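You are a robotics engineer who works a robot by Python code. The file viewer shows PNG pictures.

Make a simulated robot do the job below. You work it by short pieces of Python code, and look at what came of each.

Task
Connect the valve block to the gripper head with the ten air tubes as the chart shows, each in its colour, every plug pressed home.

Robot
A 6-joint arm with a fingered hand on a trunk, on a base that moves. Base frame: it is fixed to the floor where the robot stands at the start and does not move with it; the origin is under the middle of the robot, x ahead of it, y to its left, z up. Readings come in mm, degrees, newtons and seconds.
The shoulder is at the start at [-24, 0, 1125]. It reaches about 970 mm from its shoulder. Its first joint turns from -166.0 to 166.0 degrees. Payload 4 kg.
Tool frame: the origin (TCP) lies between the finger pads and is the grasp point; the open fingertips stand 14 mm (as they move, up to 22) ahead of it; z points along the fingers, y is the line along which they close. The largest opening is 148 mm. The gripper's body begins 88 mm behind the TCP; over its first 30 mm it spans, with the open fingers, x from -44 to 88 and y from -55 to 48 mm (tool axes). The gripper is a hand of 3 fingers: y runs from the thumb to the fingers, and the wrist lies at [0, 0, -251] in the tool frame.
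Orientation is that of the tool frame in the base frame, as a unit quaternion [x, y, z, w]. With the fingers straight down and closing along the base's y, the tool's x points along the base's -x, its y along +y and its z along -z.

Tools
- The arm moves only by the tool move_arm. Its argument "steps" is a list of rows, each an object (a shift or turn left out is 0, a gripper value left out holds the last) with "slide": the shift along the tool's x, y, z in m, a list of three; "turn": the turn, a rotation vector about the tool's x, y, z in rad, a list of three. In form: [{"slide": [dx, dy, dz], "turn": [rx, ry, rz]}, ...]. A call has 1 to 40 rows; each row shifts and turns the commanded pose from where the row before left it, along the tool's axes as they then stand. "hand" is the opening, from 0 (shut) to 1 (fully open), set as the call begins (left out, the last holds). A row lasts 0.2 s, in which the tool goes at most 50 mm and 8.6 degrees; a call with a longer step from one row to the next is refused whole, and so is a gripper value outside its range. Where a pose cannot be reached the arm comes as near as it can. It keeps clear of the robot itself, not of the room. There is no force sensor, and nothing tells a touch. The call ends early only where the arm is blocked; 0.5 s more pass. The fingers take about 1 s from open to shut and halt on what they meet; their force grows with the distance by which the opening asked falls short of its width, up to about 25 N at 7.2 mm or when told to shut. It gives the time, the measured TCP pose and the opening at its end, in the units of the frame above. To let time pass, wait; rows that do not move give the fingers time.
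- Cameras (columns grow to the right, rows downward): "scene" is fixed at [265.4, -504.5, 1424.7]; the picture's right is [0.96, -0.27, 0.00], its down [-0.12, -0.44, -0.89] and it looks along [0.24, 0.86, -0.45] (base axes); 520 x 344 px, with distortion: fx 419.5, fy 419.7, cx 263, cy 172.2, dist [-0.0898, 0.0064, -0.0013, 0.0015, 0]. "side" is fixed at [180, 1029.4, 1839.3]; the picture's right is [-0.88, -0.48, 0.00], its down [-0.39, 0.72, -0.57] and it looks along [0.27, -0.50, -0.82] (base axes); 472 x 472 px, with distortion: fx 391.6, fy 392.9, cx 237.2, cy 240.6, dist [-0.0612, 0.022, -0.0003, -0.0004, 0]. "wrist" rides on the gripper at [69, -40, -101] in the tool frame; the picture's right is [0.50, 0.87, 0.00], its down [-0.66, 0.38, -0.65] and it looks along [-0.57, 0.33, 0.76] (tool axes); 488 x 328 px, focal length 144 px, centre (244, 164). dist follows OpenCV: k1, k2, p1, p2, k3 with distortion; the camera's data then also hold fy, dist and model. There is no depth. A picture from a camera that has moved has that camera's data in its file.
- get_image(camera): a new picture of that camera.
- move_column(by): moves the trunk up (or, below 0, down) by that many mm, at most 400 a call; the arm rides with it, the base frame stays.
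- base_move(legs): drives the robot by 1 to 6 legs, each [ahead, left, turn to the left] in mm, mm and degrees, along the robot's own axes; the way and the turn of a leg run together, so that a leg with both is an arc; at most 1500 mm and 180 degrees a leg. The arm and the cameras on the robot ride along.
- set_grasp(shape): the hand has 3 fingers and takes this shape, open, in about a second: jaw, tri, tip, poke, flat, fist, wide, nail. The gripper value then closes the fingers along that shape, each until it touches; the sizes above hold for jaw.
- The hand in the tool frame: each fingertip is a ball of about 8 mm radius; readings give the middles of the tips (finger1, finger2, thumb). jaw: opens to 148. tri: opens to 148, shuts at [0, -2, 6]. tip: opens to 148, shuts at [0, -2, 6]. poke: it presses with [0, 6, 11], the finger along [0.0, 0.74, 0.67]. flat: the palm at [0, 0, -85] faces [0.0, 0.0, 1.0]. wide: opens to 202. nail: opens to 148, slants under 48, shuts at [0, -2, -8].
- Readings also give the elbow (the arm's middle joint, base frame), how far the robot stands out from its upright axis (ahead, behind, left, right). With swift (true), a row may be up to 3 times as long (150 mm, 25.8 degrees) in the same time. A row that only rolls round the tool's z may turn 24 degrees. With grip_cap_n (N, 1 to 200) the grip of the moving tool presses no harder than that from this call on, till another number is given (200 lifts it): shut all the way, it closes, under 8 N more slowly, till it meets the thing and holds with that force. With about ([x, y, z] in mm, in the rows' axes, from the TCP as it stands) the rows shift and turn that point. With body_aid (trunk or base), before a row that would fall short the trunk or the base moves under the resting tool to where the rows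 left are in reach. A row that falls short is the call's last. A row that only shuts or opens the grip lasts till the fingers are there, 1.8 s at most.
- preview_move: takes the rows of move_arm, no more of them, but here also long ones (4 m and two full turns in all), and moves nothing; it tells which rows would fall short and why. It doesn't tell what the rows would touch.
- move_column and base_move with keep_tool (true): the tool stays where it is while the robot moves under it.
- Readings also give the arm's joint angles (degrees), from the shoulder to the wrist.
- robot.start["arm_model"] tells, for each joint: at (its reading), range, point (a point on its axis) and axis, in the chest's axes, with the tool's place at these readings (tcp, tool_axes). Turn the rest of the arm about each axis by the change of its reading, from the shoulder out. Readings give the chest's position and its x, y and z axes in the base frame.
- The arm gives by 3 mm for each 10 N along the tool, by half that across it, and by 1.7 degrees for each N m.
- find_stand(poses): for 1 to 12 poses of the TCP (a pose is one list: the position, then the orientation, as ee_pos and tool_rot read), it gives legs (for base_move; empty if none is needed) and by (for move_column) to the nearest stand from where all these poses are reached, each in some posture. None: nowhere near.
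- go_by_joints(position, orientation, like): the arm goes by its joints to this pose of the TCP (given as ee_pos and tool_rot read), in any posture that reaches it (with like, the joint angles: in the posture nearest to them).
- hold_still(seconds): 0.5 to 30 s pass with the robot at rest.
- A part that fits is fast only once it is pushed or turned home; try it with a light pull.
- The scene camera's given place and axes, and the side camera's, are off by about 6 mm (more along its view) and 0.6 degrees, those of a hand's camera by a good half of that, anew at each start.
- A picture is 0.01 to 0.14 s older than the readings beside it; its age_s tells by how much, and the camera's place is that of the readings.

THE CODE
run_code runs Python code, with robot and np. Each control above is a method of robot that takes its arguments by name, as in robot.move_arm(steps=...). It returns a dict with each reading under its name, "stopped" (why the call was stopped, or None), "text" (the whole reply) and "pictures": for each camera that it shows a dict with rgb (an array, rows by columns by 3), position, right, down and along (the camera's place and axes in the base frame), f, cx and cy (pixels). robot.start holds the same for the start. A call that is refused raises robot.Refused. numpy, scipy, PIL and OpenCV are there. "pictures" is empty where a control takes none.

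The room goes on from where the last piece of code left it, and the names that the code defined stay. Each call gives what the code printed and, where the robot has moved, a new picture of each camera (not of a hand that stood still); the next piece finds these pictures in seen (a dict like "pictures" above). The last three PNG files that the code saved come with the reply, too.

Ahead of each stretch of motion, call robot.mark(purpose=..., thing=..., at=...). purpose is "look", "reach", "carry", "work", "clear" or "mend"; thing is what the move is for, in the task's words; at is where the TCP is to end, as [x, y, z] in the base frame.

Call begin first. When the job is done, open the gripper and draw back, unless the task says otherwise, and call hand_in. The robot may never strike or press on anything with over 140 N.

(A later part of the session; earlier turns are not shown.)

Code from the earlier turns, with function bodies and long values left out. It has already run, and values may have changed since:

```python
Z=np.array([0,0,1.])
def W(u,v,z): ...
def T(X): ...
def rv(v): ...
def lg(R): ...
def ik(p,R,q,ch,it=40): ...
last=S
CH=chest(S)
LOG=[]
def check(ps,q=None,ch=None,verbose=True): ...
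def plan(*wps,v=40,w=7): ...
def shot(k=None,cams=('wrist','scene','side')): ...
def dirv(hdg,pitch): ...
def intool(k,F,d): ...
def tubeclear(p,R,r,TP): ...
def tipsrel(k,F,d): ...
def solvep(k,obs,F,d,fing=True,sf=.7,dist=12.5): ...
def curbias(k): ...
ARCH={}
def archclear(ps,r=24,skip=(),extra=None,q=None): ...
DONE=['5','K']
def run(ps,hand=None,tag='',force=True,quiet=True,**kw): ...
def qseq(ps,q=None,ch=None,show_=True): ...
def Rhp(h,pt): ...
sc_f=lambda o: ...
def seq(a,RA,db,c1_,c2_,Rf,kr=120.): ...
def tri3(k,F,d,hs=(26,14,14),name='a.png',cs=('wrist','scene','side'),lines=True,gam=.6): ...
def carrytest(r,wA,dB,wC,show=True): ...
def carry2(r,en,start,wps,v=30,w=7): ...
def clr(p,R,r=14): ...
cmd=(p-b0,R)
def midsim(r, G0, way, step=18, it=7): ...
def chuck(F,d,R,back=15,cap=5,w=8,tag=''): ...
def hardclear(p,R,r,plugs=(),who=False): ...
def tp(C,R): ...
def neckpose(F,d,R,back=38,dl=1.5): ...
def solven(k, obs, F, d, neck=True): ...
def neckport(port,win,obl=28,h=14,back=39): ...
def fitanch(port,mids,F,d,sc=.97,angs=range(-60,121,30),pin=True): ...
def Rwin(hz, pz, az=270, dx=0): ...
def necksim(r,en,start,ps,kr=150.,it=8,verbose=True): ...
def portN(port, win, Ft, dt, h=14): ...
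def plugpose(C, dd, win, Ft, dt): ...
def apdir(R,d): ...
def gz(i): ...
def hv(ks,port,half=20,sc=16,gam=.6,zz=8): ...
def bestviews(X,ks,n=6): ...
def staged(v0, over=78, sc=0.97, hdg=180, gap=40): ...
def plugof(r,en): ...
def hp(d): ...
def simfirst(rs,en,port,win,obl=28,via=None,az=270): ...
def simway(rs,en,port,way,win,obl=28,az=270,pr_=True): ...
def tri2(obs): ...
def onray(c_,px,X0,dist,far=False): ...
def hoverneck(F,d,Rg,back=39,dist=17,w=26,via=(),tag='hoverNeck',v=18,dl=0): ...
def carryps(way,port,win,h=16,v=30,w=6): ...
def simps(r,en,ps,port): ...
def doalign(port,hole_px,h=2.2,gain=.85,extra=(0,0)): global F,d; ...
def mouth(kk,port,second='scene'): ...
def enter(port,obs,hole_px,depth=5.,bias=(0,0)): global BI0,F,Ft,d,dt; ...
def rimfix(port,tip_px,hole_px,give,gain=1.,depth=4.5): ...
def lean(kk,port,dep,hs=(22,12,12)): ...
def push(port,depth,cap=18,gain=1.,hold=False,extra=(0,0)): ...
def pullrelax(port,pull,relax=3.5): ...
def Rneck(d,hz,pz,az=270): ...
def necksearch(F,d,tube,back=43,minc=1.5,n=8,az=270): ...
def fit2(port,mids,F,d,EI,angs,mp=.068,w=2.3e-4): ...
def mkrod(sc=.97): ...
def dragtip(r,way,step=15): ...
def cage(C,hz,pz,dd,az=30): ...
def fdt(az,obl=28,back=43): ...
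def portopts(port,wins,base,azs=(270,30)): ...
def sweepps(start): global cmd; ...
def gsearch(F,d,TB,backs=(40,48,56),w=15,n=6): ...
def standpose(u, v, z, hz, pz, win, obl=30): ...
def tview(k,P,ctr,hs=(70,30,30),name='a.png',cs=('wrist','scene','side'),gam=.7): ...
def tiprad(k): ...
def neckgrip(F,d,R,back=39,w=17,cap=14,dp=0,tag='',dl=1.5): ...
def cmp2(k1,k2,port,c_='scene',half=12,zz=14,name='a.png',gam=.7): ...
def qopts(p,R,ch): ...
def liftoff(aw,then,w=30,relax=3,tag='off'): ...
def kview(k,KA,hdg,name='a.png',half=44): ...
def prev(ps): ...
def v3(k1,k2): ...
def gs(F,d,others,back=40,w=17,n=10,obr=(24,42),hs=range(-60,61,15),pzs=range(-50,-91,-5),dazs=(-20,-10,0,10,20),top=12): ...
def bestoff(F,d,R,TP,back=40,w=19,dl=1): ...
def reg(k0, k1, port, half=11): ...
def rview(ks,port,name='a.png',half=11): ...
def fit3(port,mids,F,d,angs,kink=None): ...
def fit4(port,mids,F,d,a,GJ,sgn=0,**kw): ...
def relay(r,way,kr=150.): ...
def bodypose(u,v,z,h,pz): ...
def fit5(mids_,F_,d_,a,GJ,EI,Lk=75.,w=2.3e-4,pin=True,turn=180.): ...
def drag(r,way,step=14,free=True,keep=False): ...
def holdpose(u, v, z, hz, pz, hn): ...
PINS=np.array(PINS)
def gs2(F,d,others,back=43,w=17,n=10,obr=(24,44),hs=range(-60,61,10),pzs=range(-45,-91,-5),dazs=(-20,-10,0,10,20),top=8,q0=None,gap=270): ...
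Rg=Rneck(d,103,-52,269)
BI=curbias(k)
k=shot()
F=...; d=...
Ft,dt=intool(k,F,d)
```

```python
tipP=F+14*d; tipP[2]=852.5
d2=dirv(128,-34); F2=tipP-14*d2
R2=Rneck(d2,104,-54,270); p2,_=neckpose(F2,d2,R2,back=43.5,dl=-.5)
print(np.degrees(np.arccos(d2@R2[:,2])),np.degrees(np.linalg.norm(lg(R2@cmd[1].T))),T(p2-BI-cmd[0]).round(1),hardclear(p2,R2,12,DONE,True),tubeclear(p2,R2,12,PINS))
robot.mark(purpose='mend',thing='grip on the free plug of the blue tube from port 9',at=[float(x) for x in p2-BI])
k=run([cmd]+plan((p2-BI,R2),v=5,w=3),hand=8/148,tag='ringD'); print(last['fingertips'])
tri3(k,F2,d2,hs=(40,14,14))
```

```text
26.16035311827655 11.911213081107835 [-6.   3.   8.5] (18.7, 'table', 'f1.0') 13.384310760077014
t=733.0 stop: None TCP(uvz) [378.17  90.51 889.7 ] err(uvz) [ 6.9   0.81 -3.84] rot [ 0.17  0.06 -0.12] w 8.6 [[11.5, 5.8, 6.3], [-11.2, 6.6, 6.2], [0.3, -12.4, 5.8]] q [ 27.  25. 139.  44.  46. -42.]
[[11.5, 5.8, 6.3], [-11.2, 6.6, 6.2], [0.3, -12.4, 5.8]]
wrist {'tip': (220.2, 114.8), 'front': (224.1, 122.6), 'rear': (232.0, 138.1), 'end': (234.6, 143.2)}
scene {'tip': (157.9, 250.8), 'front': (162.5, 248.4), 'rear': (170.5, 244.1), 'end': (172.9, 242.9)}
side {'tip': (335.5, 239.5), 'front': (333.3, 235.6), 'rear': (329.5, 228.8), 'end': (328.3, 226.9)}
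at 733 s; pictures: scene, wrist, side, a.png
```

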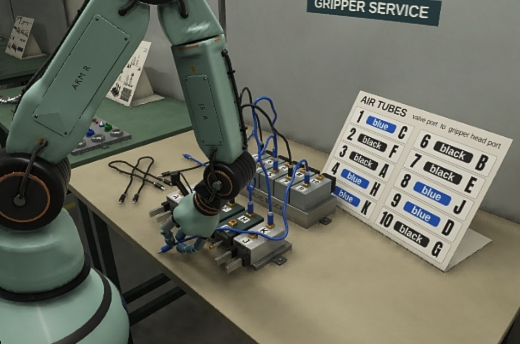

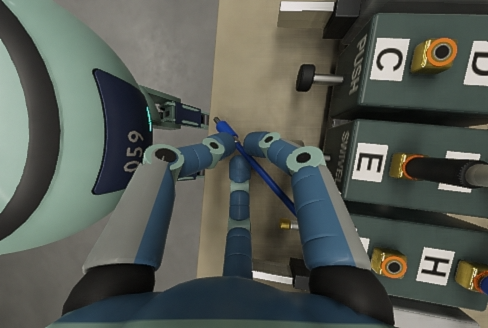

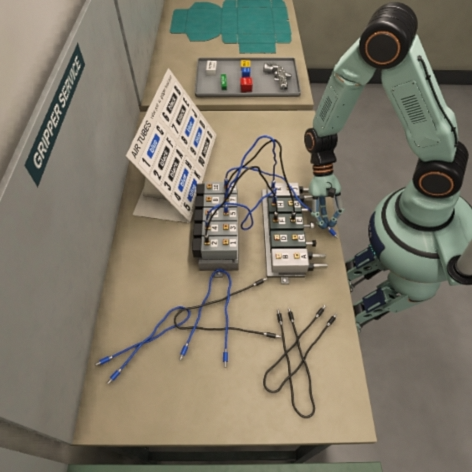

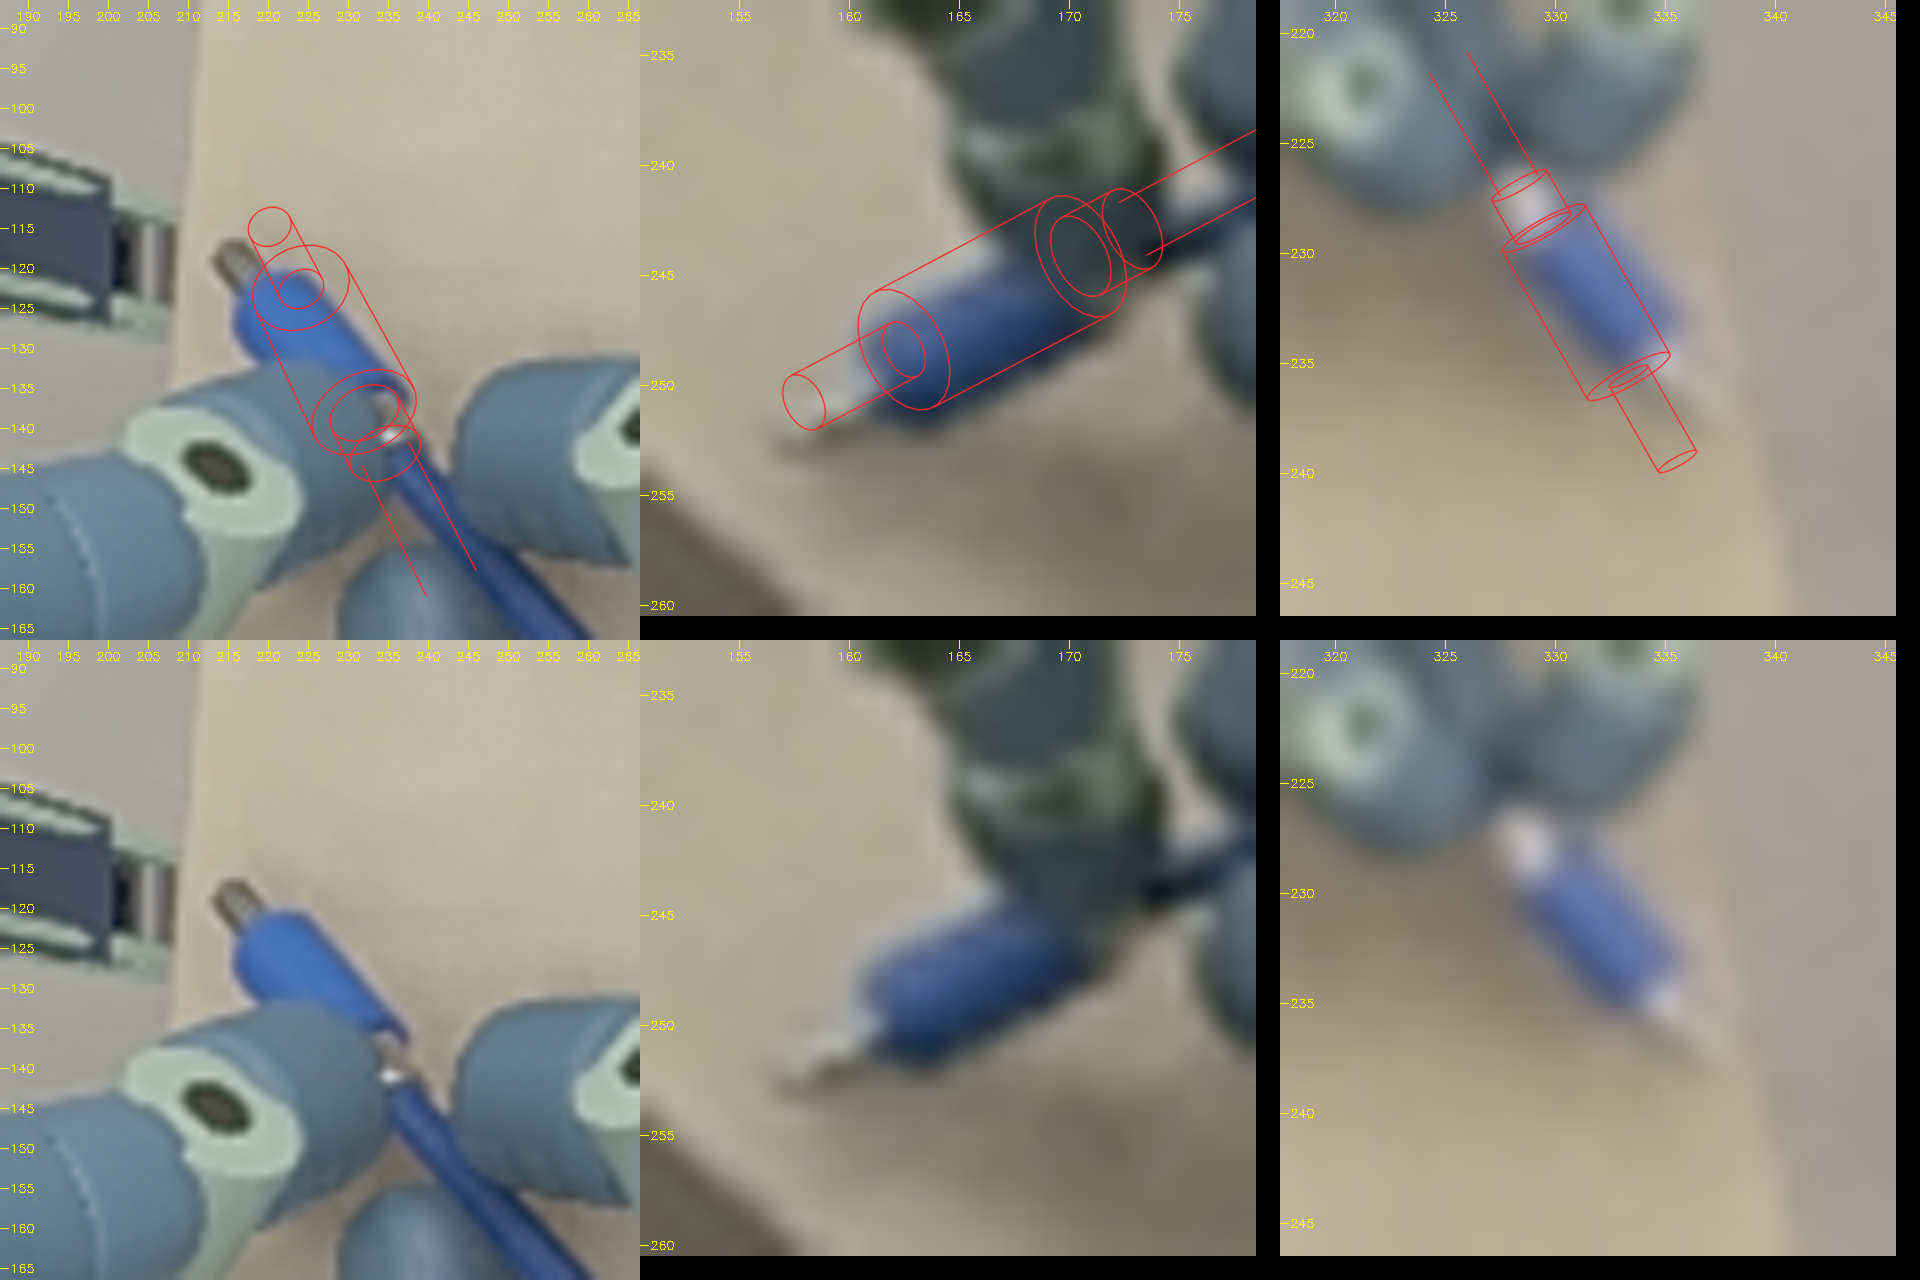

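```python
F,d=solven(k,[('wrist','tip',(215.6,119)),('wrist','front',(221.6,126)),('wrist','end',(236.8,143),.8),('scene','front',(162.6,249.8)),('scene','tip',(157.8,252.6),.5),('scene','end',(173,244),.6),('side','front',(334.2,234.3)),('side','tip',(337,237.6),.6),('side','rear',(329.6,228.8),.4),('side','end',(328.2,226.9),.4)],F2,d2,neck=False); print(T(F).round(1),hp(d))
Ft,dt=intool(k,F,d); tipsrel(k,F,d)
for zz in (-4,2,7,12): print(zz,(Ft+dt*(zz-Ft[2])/dt[2]).round(1))
tri3(k,F,d,hs=(40,14,14))
```

```text
res [ 0.2  0.6 -0.6 -0.  -0.9  0.9 -0.8 -0.3 -0.7  0.1  0.8 -1.6 -0.6  1.2 -0.4  0.8 -0.9 -0.2 -0.9  0.2 -0.  -0.   0. ] back 42.2
[352.2 117.8 860. ] (139, -33)
in tool F [ -4.75 -20.26  42.84] d [-0.14 -0.52  0.84] a' 57 az -105
tips: dist to axis [10.3 13.1 12.9] along [-46.6 -44.  -35.9]
-4 [ 2.9  8.9 -4. ]
2 [1.9 5.2 2. ]
7 [1.1 2.1 7. ]
12 [ 0.3 -1.  12. ]
wrist {'tip': (215.7, 119.3), 'front': (221.3, 126.0), 'rear': (232.5, 139.4), 'end': (236.1, 143.7)}
scene {'tip': (157.4, 252.7), 'front': (162.3, 249.7), 'rear': (171.0, 244.5), 'end': (173.5, 243.0)}
side {'tip': (336.7, 238.1), 'front': (334.0, 234.7), 'rear': (329.2, 228.7), 'end': (327.9, 227.0)}
at 733 s; pictures: a.png
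```

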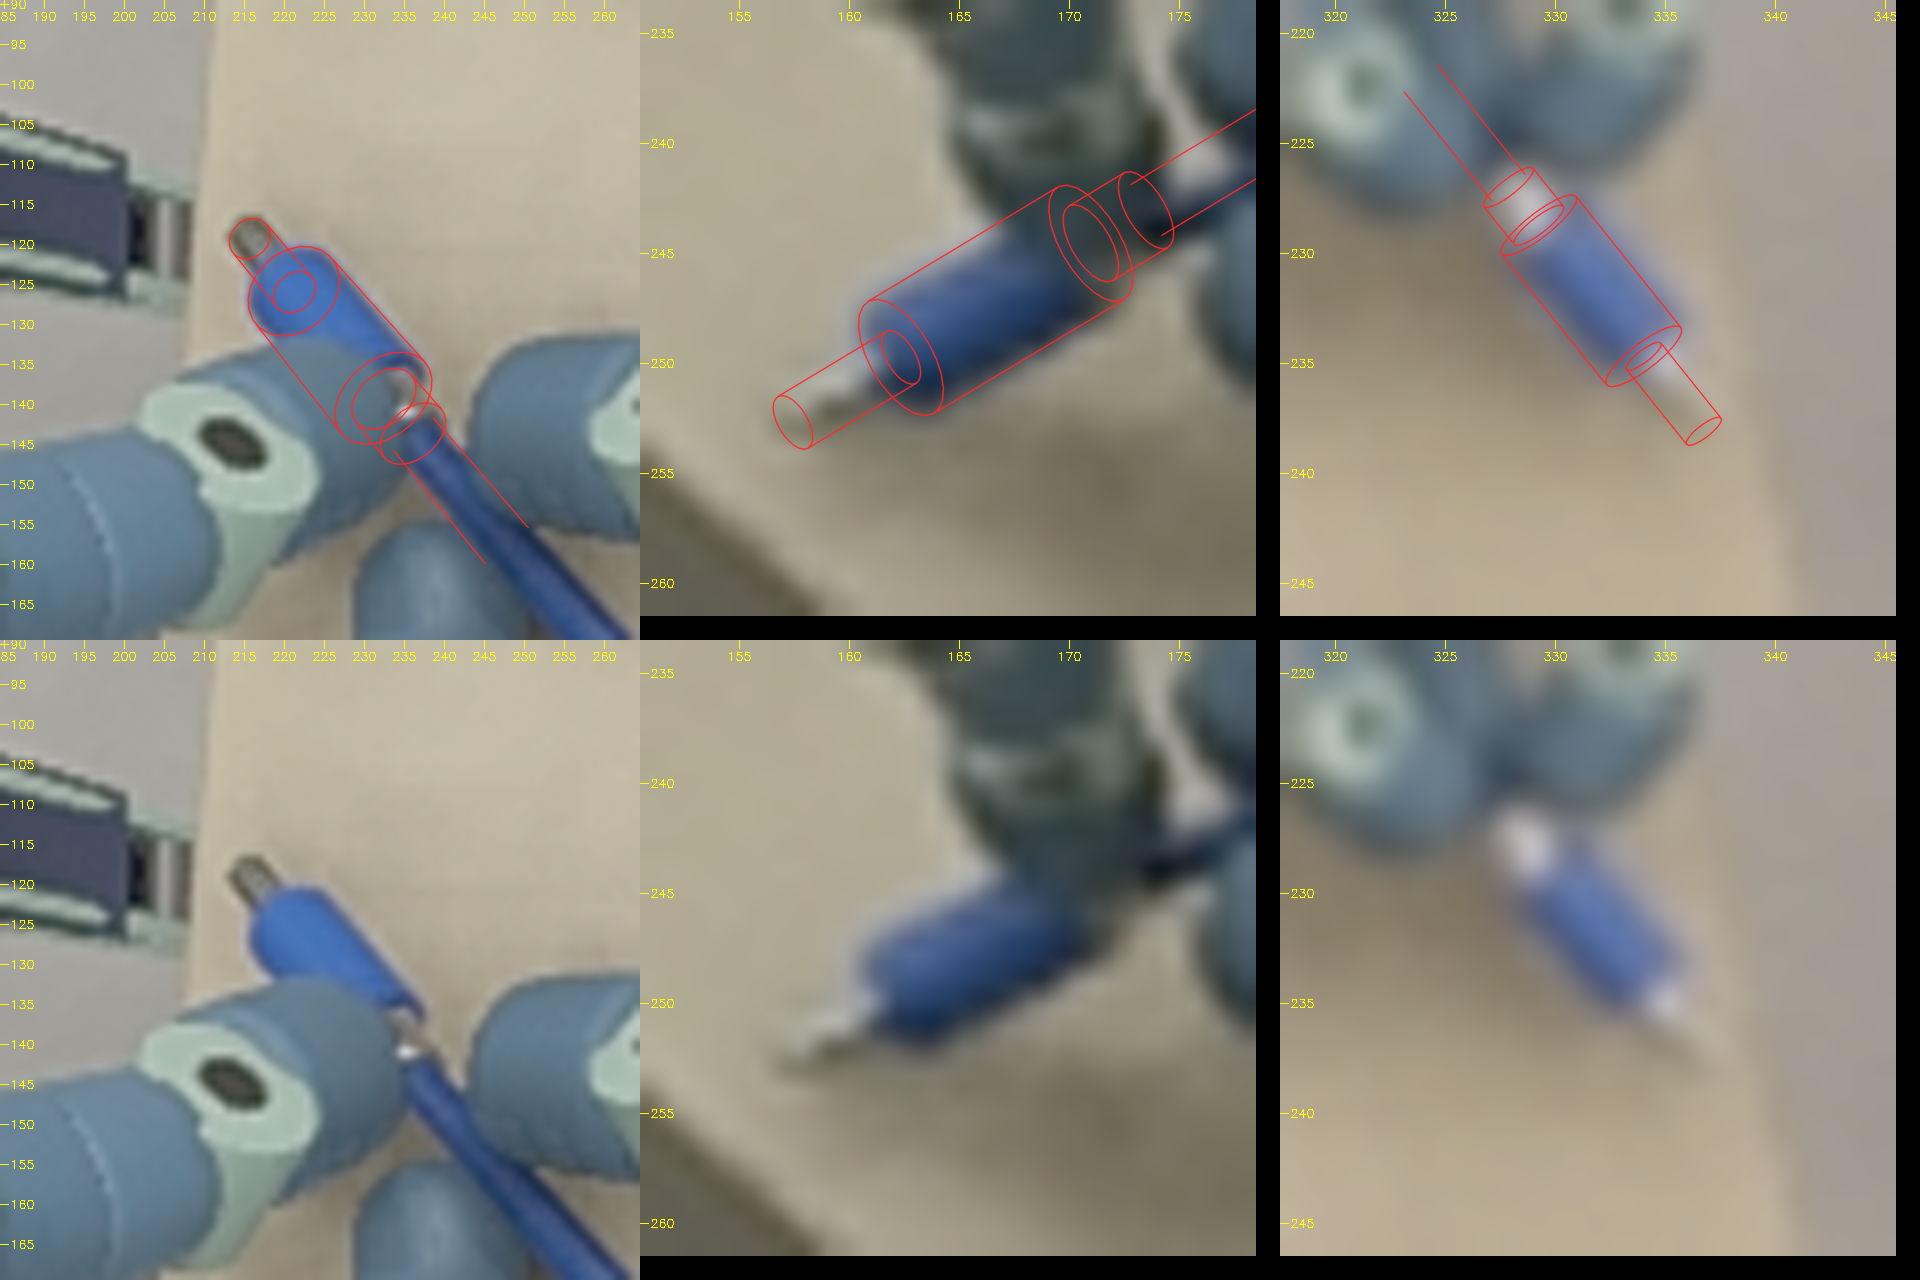

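```python
R3=Rneck(d,118,-51,268); p3,_=neckpose(F,d,R3,back=42.5,dl=-.8); BI=curbias(k)
print(np.degrees(np.arccos(d@R3[:,2])),np.degrees(np.linalg.norm(lg(R3@cmd[1].T))),T(p3-BI-cmd[0]).round(1),hardclear(p3,R3,12.5,DONE,True),tubeclear(p3,R3,12.5,PINS),archclear([(p3,R3)],13))
robot.mark(purpose='reach',thing='free plug of the blue tube from port 9',at=[float(x) for x in p3-BI])
k=run(plan((p3-BI,R3),v=5,w=3.5),tag='ringD2'); tipsrel(k,F,d)
k=run([cmd]*2,hand=0,tag='shutNeckD2',grip_cap_n=11); print(last['fingertips']); tipsrel(k,F,d)
tri3(k,F,d,hs=(40,14,14))
```

```text
24.104779993573896 12.14631607407828 [ 3.8  0.8 -1.7] (16.2, 'table', 'f1.0') 8.223638510954466 [41]
t=734.4 stop: None TCP(uvz) [381.82  90.06 887.7 ] err(uvz) [ 6.8  -0.48 -4.15] rot [-0.01 -0.1  -0.19] w 8.6 [[11.5, 5.8, 6.3], [-11.2, 6.6, 6.2], [0.3, -12.4, 5.8]] q [ 23.  28. 132.  34.  51. -40.]
tips: dist to axis [12.7 13.3 10.7] along [-45.6 -45.7 -38.4]
t=735.5 stop: None TCP(uvz) [381.69  90.03 887.6 ] err(uvz) [ 6.67 -0.51 -4.25] rot [ 0.05 -0.25 -0.07] w 0.0 [[8.2, 3.4, 9.3], [-9.3, 2.5, 8.1], [0.3, -4.1, 7.4]] q [ 23.  28. 132.  34.  51. -40.]
[[8.2, 3.4, 9.3], [-9.3, 2.5, 8.1], [0.3, -4.1, 7.4]]
tips: dist to axis [ 9.4 10.5  2.4] along [-41.8 -42.2 -40.3]
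wrist {'tip': (221.2, 114.8), 'front': (224.9, 122.3), 'rear': (232.3, 137.4), 'end': (234.8, 142.3)}
scene {'tip': (157.4, 252.7), 'front': (162.3, 249.7), 'rear': (171.0, 244.5), 'end': (173.5, 243.0)}
side {'tip': (336.7, 238.1), 'front': (334.0, 234.7), 'rear': (329.2, 228.7), 'end': (327.9, 227.0)}
at 736 s; pictures: scene, wrist, side, a.png
```

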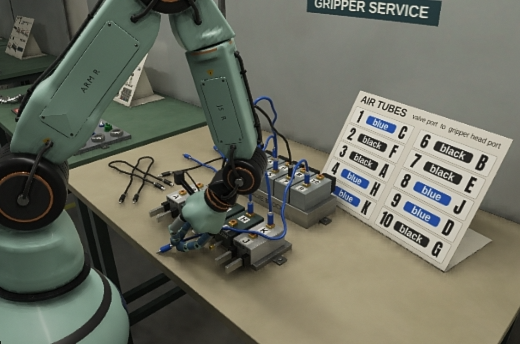

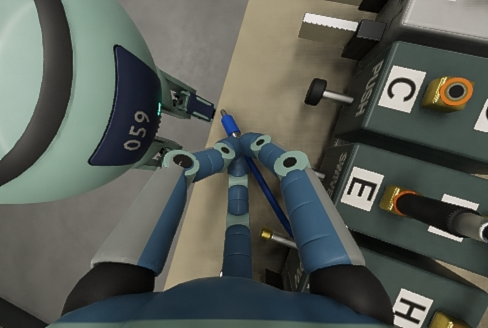

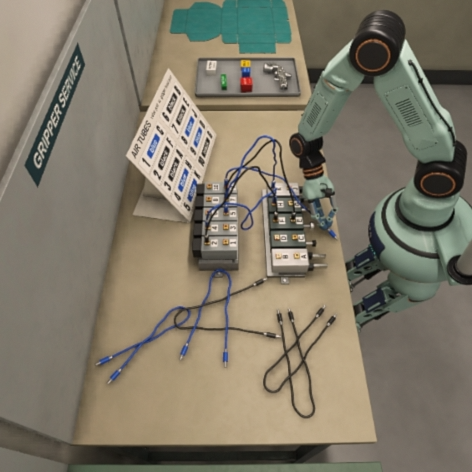

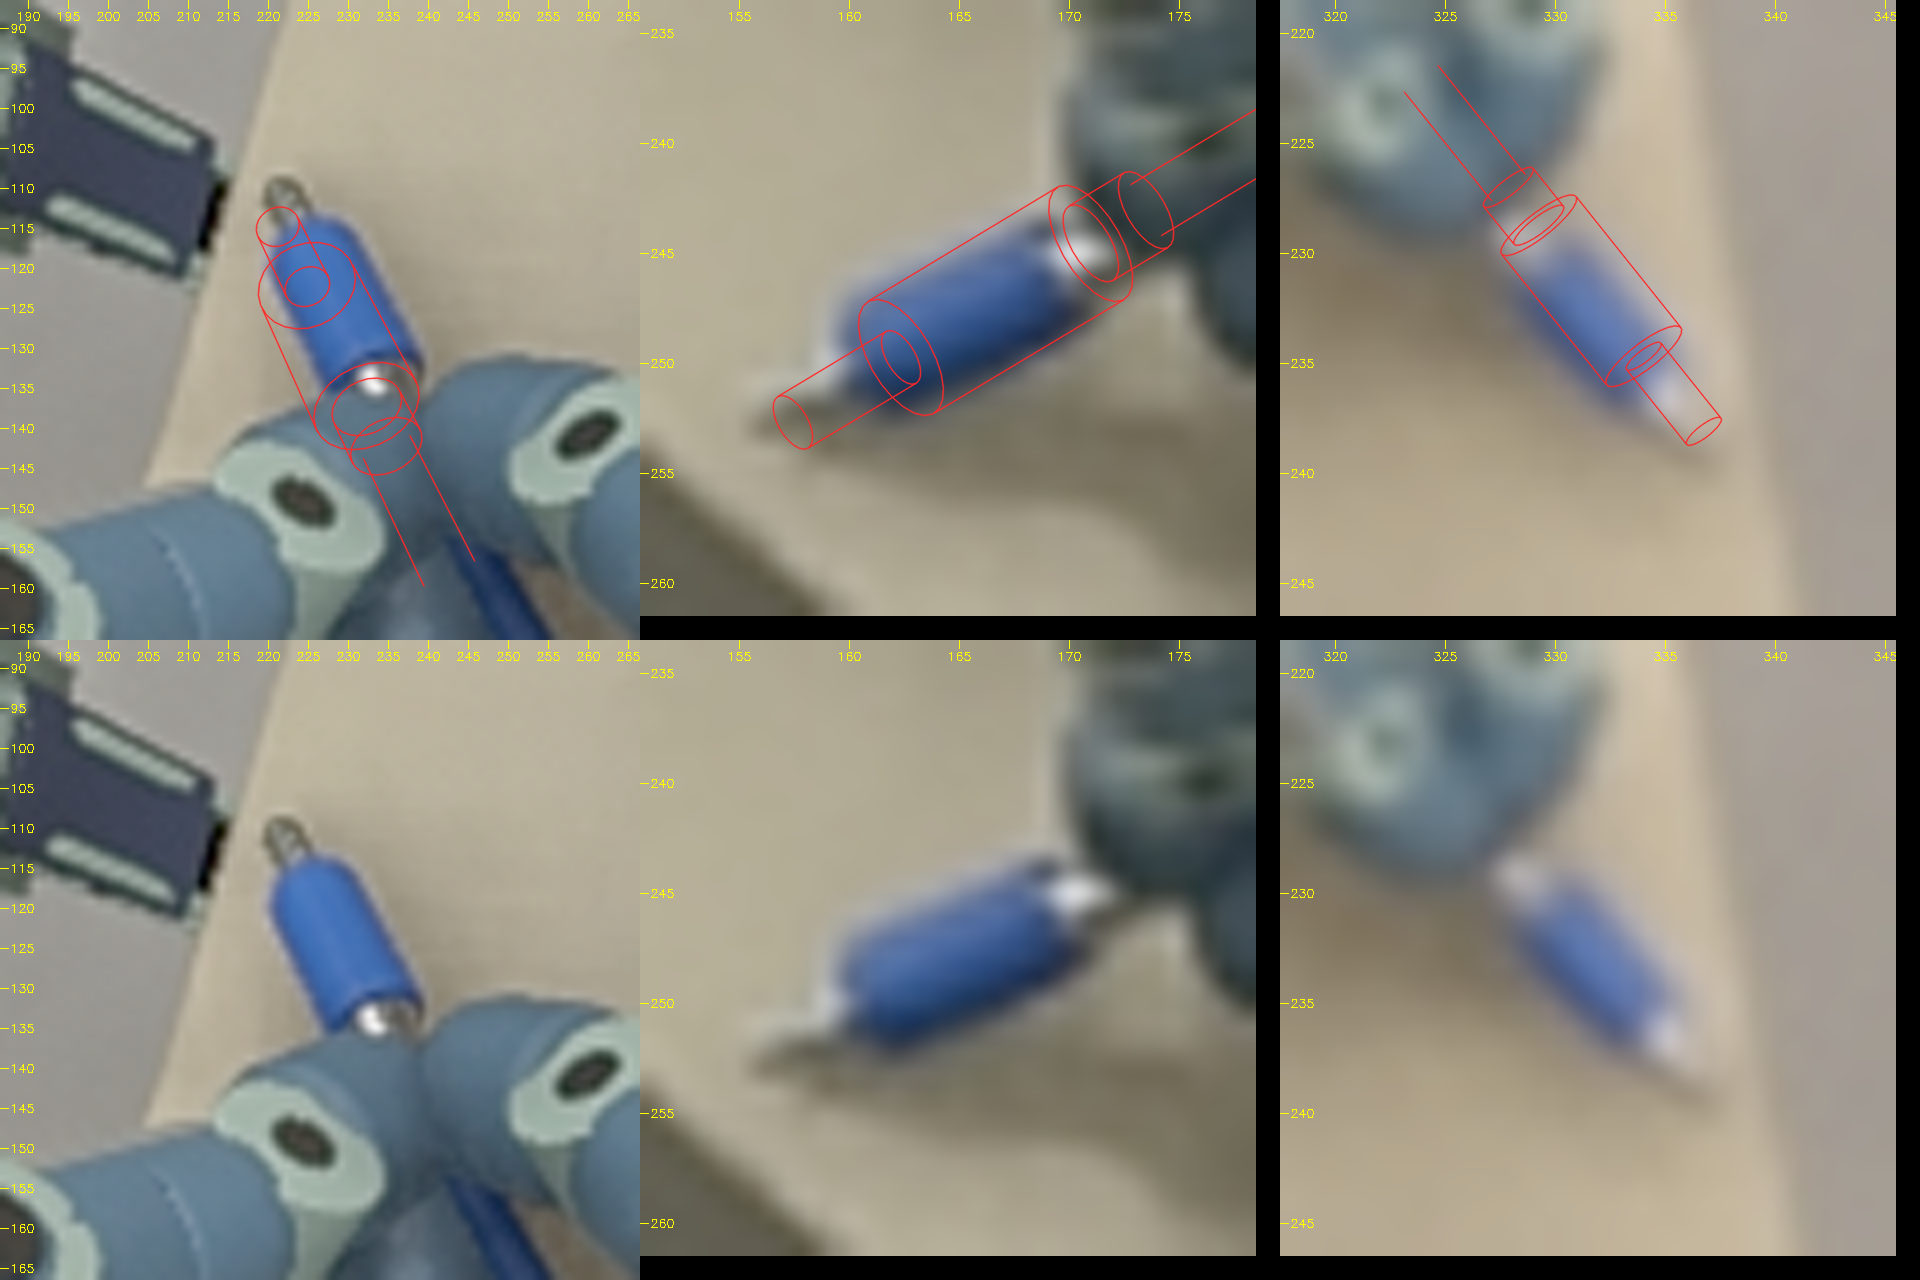

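```python
F0,d0=W(351,118,858),dirv(140.5,-25.5)
for hz_,pz_ in ((118,-51),(112,-50),(108,-48)):
    R4=Rneck(d0,hz_,pz_,270); p4,_=neckpose(F0,d0,R4,back=41.5,dl=-.5)
    print(round(np.degrees(np.arccos(d0@R4[:,2]))),round(np.degrees(np.linalg.norm(lg(R4@cmd[1].T)))),T(p4-BI-cmd[0]).round(1),hardclear(p4,R4,14.5,DONE,True),tubeclear(p4,R4,14.5,PINS).round(1))
R4=Rneck(d0,115,-50,270); p4,_=neckpose(F0,d0,R4,back=41.5,dl=-.5)
robot.mark(purpose='mend',thing='grip on the free plug of the blue tube from port 9',at=[float(x) for x in p4-BI])
k=run(plan((p4-BI,R4),v=4,w=3),hand=13/148,tag='ringD3'); print(last['fingertips']); tipsrel(k,F0,d0)
tri3(k,F0,d0,hs=(40,14,14))
```

```text
31 4 [ 0.2 -0.4 -7. ] (8.1, 'table', 'f1.0') 2.3
33 4 [-0.1 -0.6 -7.1] (7.6, 'table', 'f1.0') 5.8
34 9 [-0.3 -0.8 -7.2] (7.2, 'table', 'f1.0') 5.6
t=736.6 stop: None TCP(uvz) [382.2   90.54 879.3 ] err(uvz) [ 7.12  0.51 -5.46] rot [ 0.1  -0.11 -0.03] w 16.4 [[12.6, 8.3, 5.6], [-13.1, 8.3, 4.9], [0.2, -15.4, 5.3]] q [ 25.  30. 132.  36.  51. -42.]
[[12.6, 8.3, 5.6], [-13.1, 8.3, 4.9], [0.2, -15.4, 5.3]]
tips: dist to axis [14.5 15.7 12.3] along [-46.2 -46.7 -34.1]
wrist {'tip': (216.1, 113.3), 'front': (221.1, 121.6), 'rear': (231.0, 137.9), 'end': (234.1, 143.2)}
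scene {'tip': (156.5, 253.1), 'front': (161.9, 250.7), 'rear': (171.4, 246.3), 'end': (174.1, 245.1)}
side {'tip': (337.4, 238.3), 'front': (334.3, 235.1), 'rear': (328.9, 229.5), 'end': (327.3, 227.9)}
at 737 s; pictures: scene, wrist, side, a.png
```

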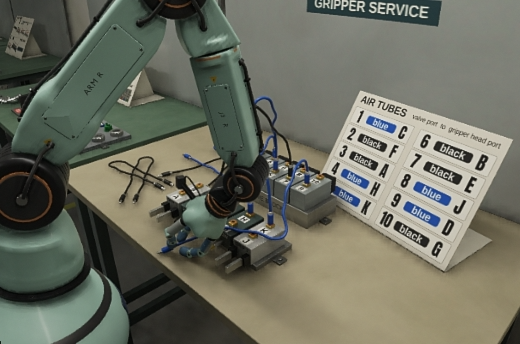

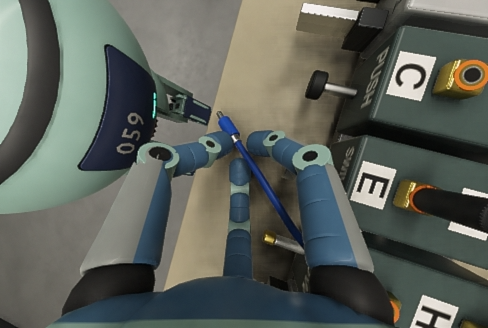

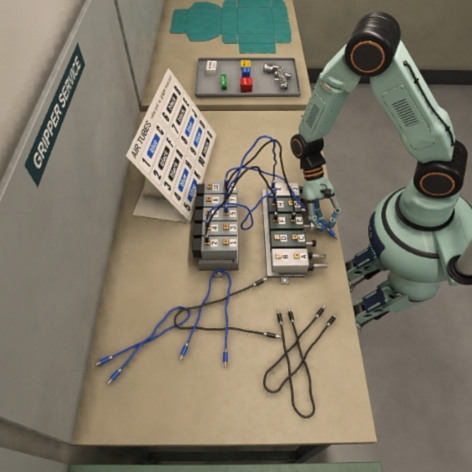

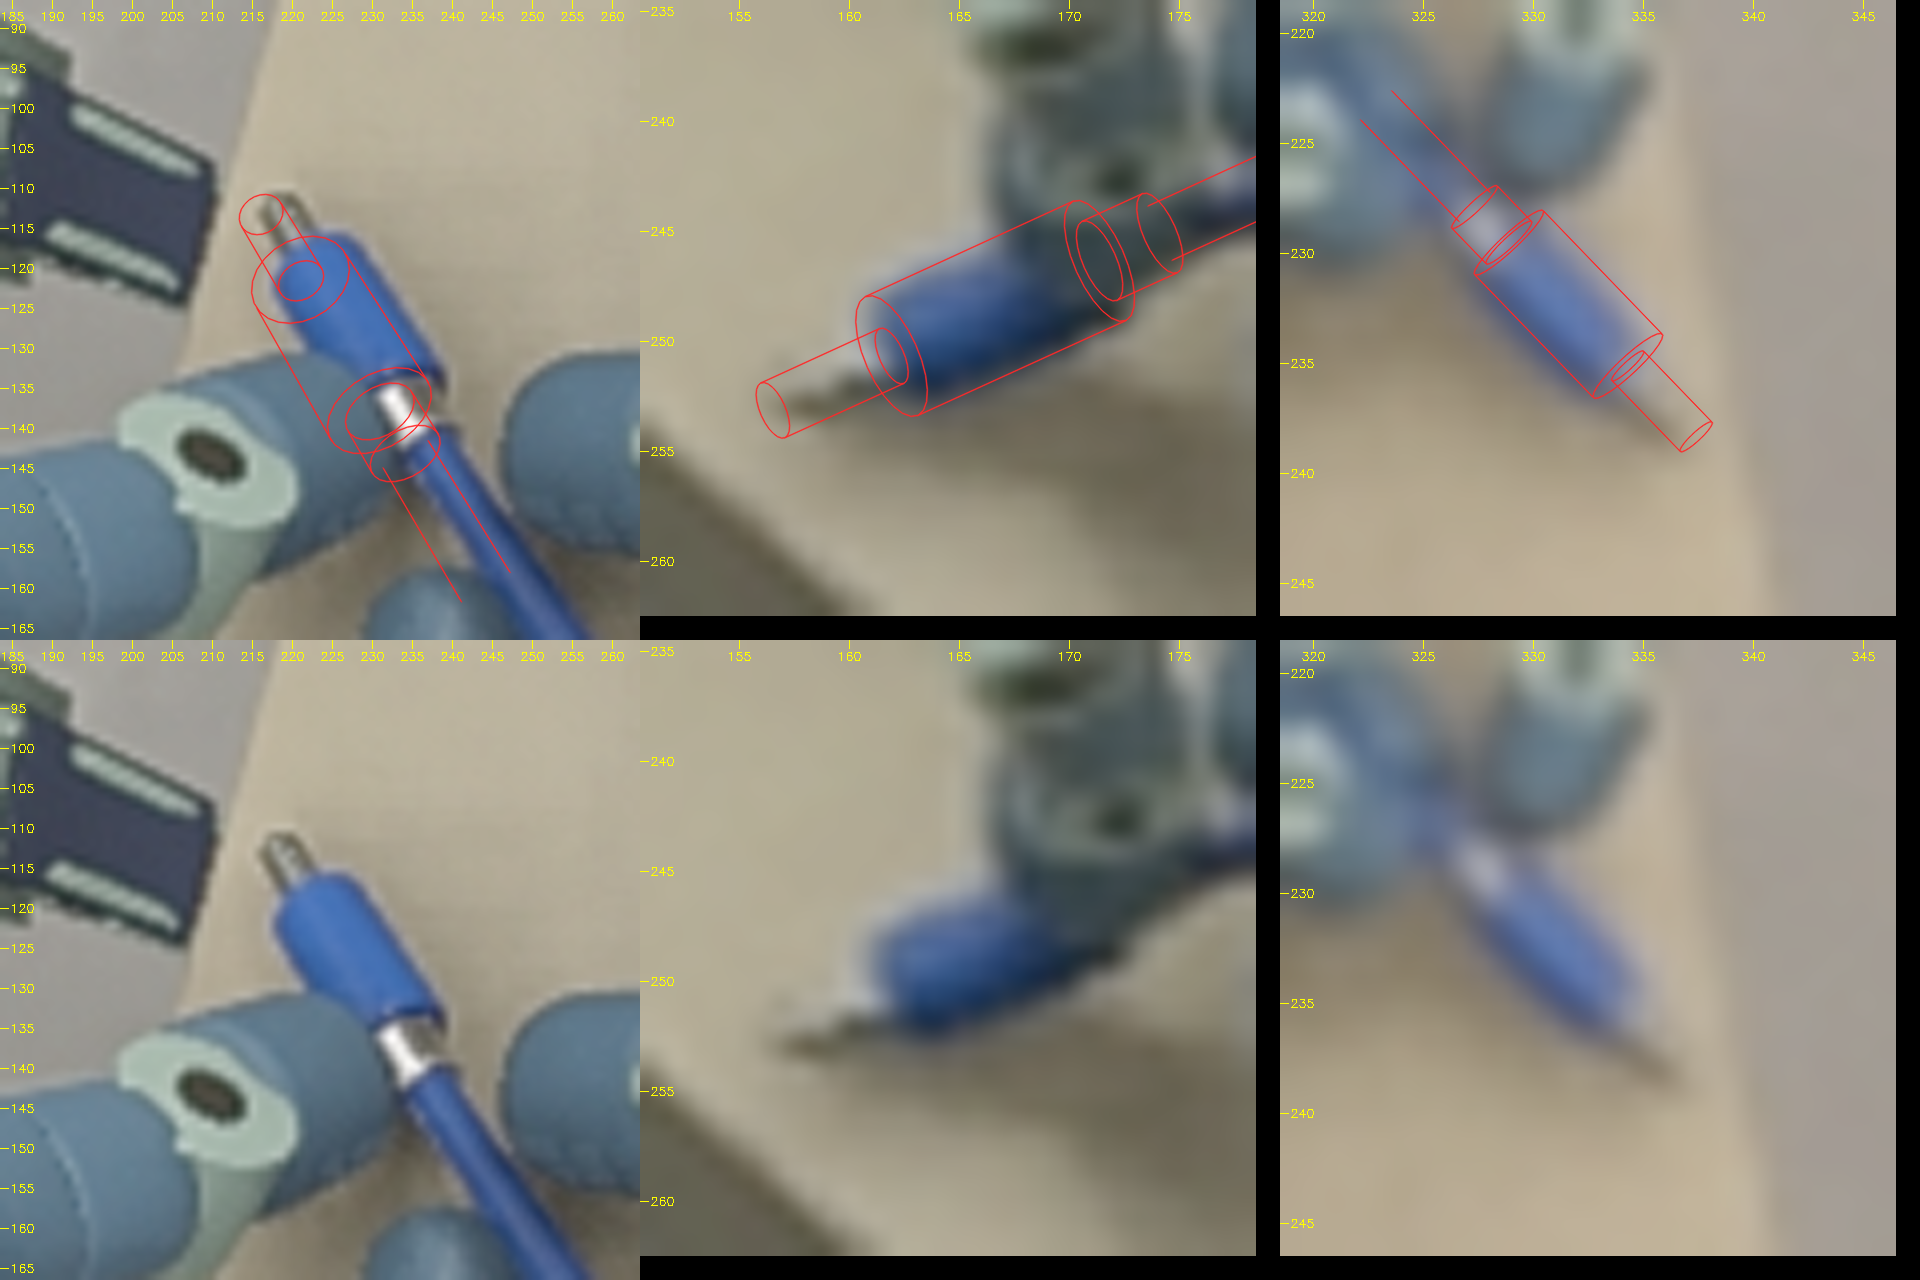

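```python
F,d=F0+W(.8,.8,0),d0
k=run([cmd]*2,hand=3.5/148,tag='shutNeckD3',grip_cap_n=14); print(last['fingertips']); tipsrel(k,F,d)
tri3(k,F,d,hs=(40,14,14))
```

```text
t=737.7 stop: None TCP(uvz) [382.2   90.54 879.6 ] err(uvz) [ 7.12  0.51 -5.16] rot [0.05 0.08 0.13] w 5.6 [[9.0, 3.6, 5.1], [-9.6, 4.3, 5.0], [-0.6, -8.7, 4.7]] q [ 25.  30. 132.  36.  51. -42.]
[[9.0, 3.6, 5.1], [-9.6, 4.3, 5.0], [-0.6, -8.7, 4.7]]
tips: dist to axis [ 8.3 11.4  7.9] along [-44.6 -45.  -38.5]
wrist {'tip': (216.9, 112.6), 'front': (221.9, 120.9), 'rear': (231.8, 137.2), 'end': (235.0, 142.4)}
scene {'tip': (156.6, 252.8), 'front': (162.0, 250.3), 'rear': (171.5, 246.0), 'end': (174.2, 244.8)}
side {'tip': (337.2, 238.5), 'front': (334.1, 235.3), 'rear': (328.7, 229.7), 'end': (327.1, 228.1)}
at 738 s; pictures: scene, wrist, side, a.png
```

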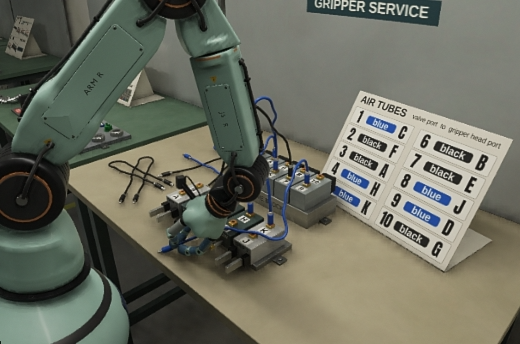

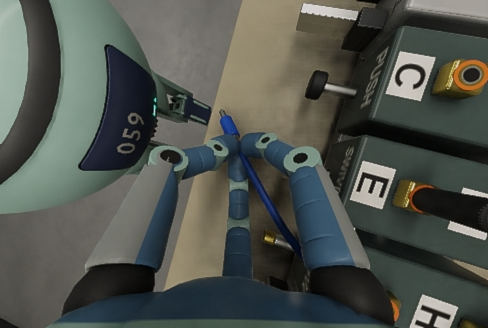

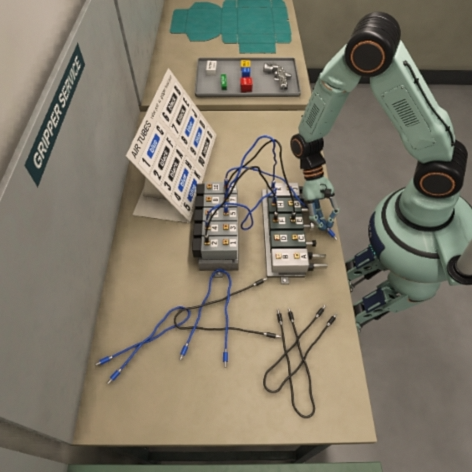

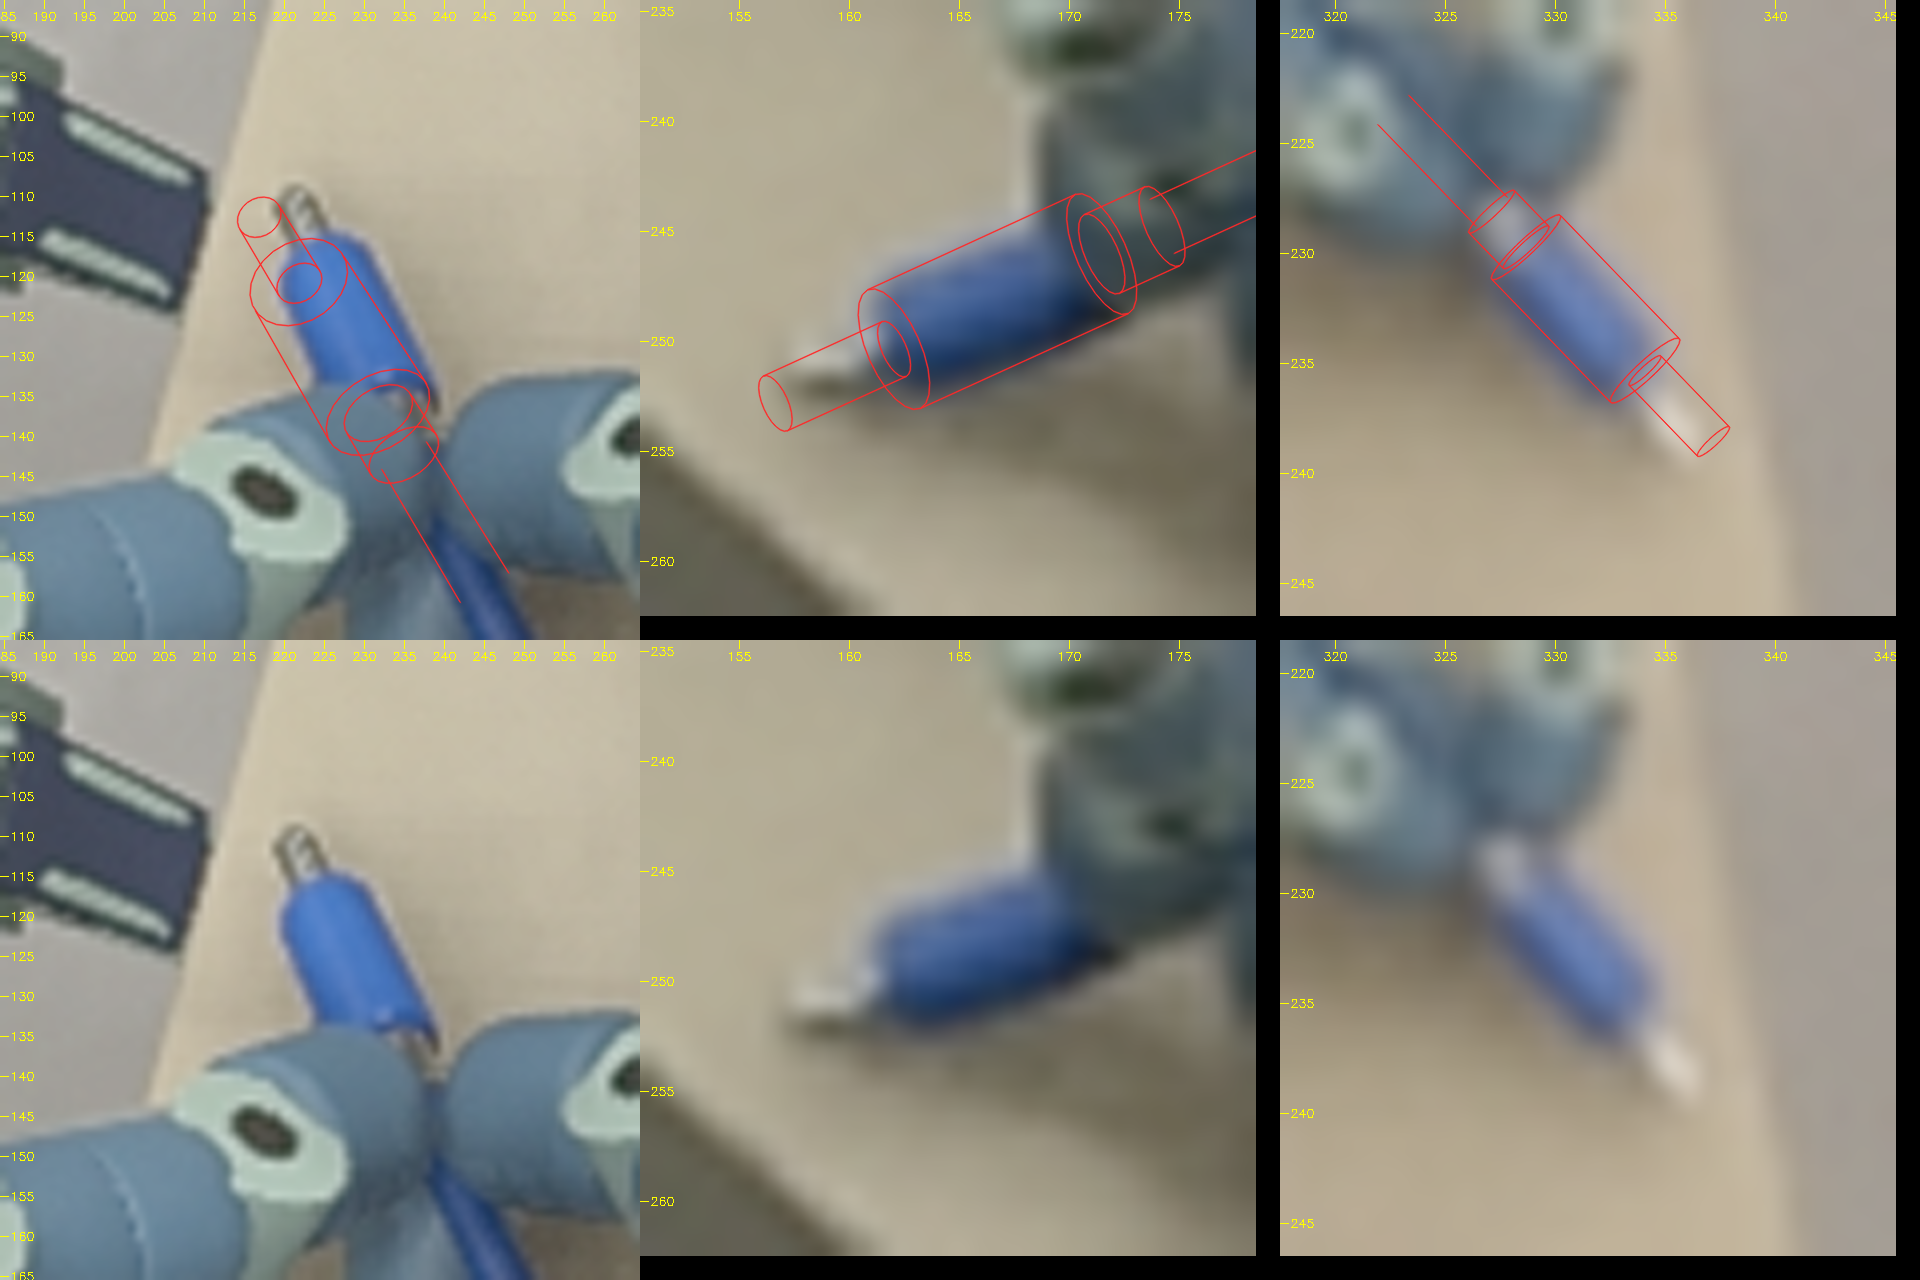

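```python
F,d=solven(k,[('wrist','tip',(221.5,111.2)),('wrist','front',(225.3,119.3)),('wrist','rear',(232.5,136.5),.8),('scene','front',(162.7,249.8)),('scene','tip',(157.8,251.5)),('side','front',(333.3,235.6)),('side','tip',(336.2,239),.5),('side','end',(327,228.3),.5)],F,d); print(T(F).round(1),hp(d))
Ft,dt=intool(k,F,d); BI=curbias(k)
w_=-(cmd[1][:,2]-(cmd[1][:,2]@d)*d); print(hp(cmd[1][:,1]))
```

```text
res [-0.2 -0.3 -0.2  0.9  0.3  0.6 -0.1 -1.1 -0.9  0.6 -0.3  1.  -0.5  0.9  0.  -0.7  0.2 -0.3 -0.6] back 42.1
[354.7 120.8 857.8] (134, -27)
in tool F [  3.77 -19.77  42.09] d [ 0.07 -0.45  0.89] a' 63 az -81
(351, -25)
at 738 s; pictures: none, as the robot has not moved
```

```python
def curwin(R,d):
    c=np.cross(d,-Z); m=np.linalg.norm(c); Q=rv(c/max(m,1e-9)*np.arctan2(m,-d[2])); w=-dt*[1,1,0]; return hp(Q@R@(w/np.linalg.norm(w)))[0]
print(curwin(cmd[1],d))
way=[(358,122,900,132,-30,345),(385,150,1010,120,-48,325),(440,195,1065,105,-65,295),(505,195,1030,90,-82,265)]
for win in (255,):
    ps=carryps(way,'D',win,h=16,v=26,w=6); check(ps); qs=qseq(ps); prev(ps); print(archclear([(p_+BI,R_) for p_,R_ in ps],10)); print([hardclear(p_+BI,R_,10,DONE,True) for p_,R_ in ps[:3]+ps[-2:]])
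for win in (220,235,250,265,280):
    p_,R_=portN('D',win,Ft,dt,h=-16); q,ok=ik(p_-BI,R_,qs[-1],CH); print(win,q.round(),hardclear(p_,R_,12,DONE,True),hardclear(p_,R_,22,DONE,True),{n:int(tubeclear(p_,R_,10,v)) for n,v in ARCH.items()},archclear([(p_,R_)],10,q=q))
```

```text
341
rows 24 ik True margin 6 maxdq 15 min|j5| 52 clear -4 jaws:fing q [-23.  20. 110. -27.  64. 135.]
j3 [134, 136, 137, 139, 140, 141, 141, 140, 139, 136, 134, 131, 129, 126, 124, 121, 119, 116, 113, 111, 110, 110, 110, 110]
j4 [36, 36, 36, 36, 35, 33, 30, 26, 20, 14, 8, 2, -4, -8, -12, -15, -17, -19, -21, -23, -24, -26, -26, -27]
j5 [52, 54, 56, 56, 56, 55, 54, 52, 52, 52, 53, 54, 56, 57, 59, 61, 63, 65, 67, 68, 67, 66, 64, 64]
j6 [-44, -46, -44, -39, -31, -21, -10, 4, 19, 35, 49, 63, 75, 85, 94, 102, 110, 116, 122, 128, 131, 134, 135, 135]
preview: every row is in reach | fingertips at the last pose, as now bent (base frame): [[400.0, 401.0, 988.0], [383.0, 395.0, 989.0], [387.0, 409.0, 982.0]]
[43, 47, 53, 61, 68, 76, 84, 91, 98, 104, 110, 111, 107, 100, 92, 84, 76, 67, 59, 49, 42, 39, 38, 37]
[(22.8, 'table', 'f1.0'), (37.0, 'head', 'f1.12'), (49.8, 'head', 'f1.12'), (63.3, 'plugF', 'f0.0'), (57.9, 'plugF', 'f0.0')]
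220 [-16.  27. 102. -13.  69. 155.] (25.4, 'D', 'f2.0') (21.8, 'D', 'f2.0') {'5K': 58, '4H': 23, '2F': 20, '7E': 59} [20]
235 [-19.  26. 105. -20.  66. 147.] (25.5, 'D', 'f2.0') (22.3, 'D', 'f2.0') {'5K': 89, '4H': 26, '2F': 31, '7E': 61} [26]
250 [-22.  24. 109. -26.  61. 140.] (25.5, 'D', 'f2.0') (22.7, 'D', 'f2.0') {'5K': 105, '4H': 29, '2F': 40, '7E': 56} [29]
265 [-24.  21. 114. -32.  56. 133.] (25.5, 'D', 'f2.0') (22.6, 'D', 'f2.0') {'5K': 109, '4H': 37, '2F': 45, '7E': 49} [37]
280 [-25.  18. 120. -39.  50. 126.] (25.4, 'D', 'f2.0') (22.3, 'D', 'f2.0') {'5K': 116, '4H': 45, '2F': 41, '7E': 40} [40]
at 738 s; pictures: scene, wrist, side
```

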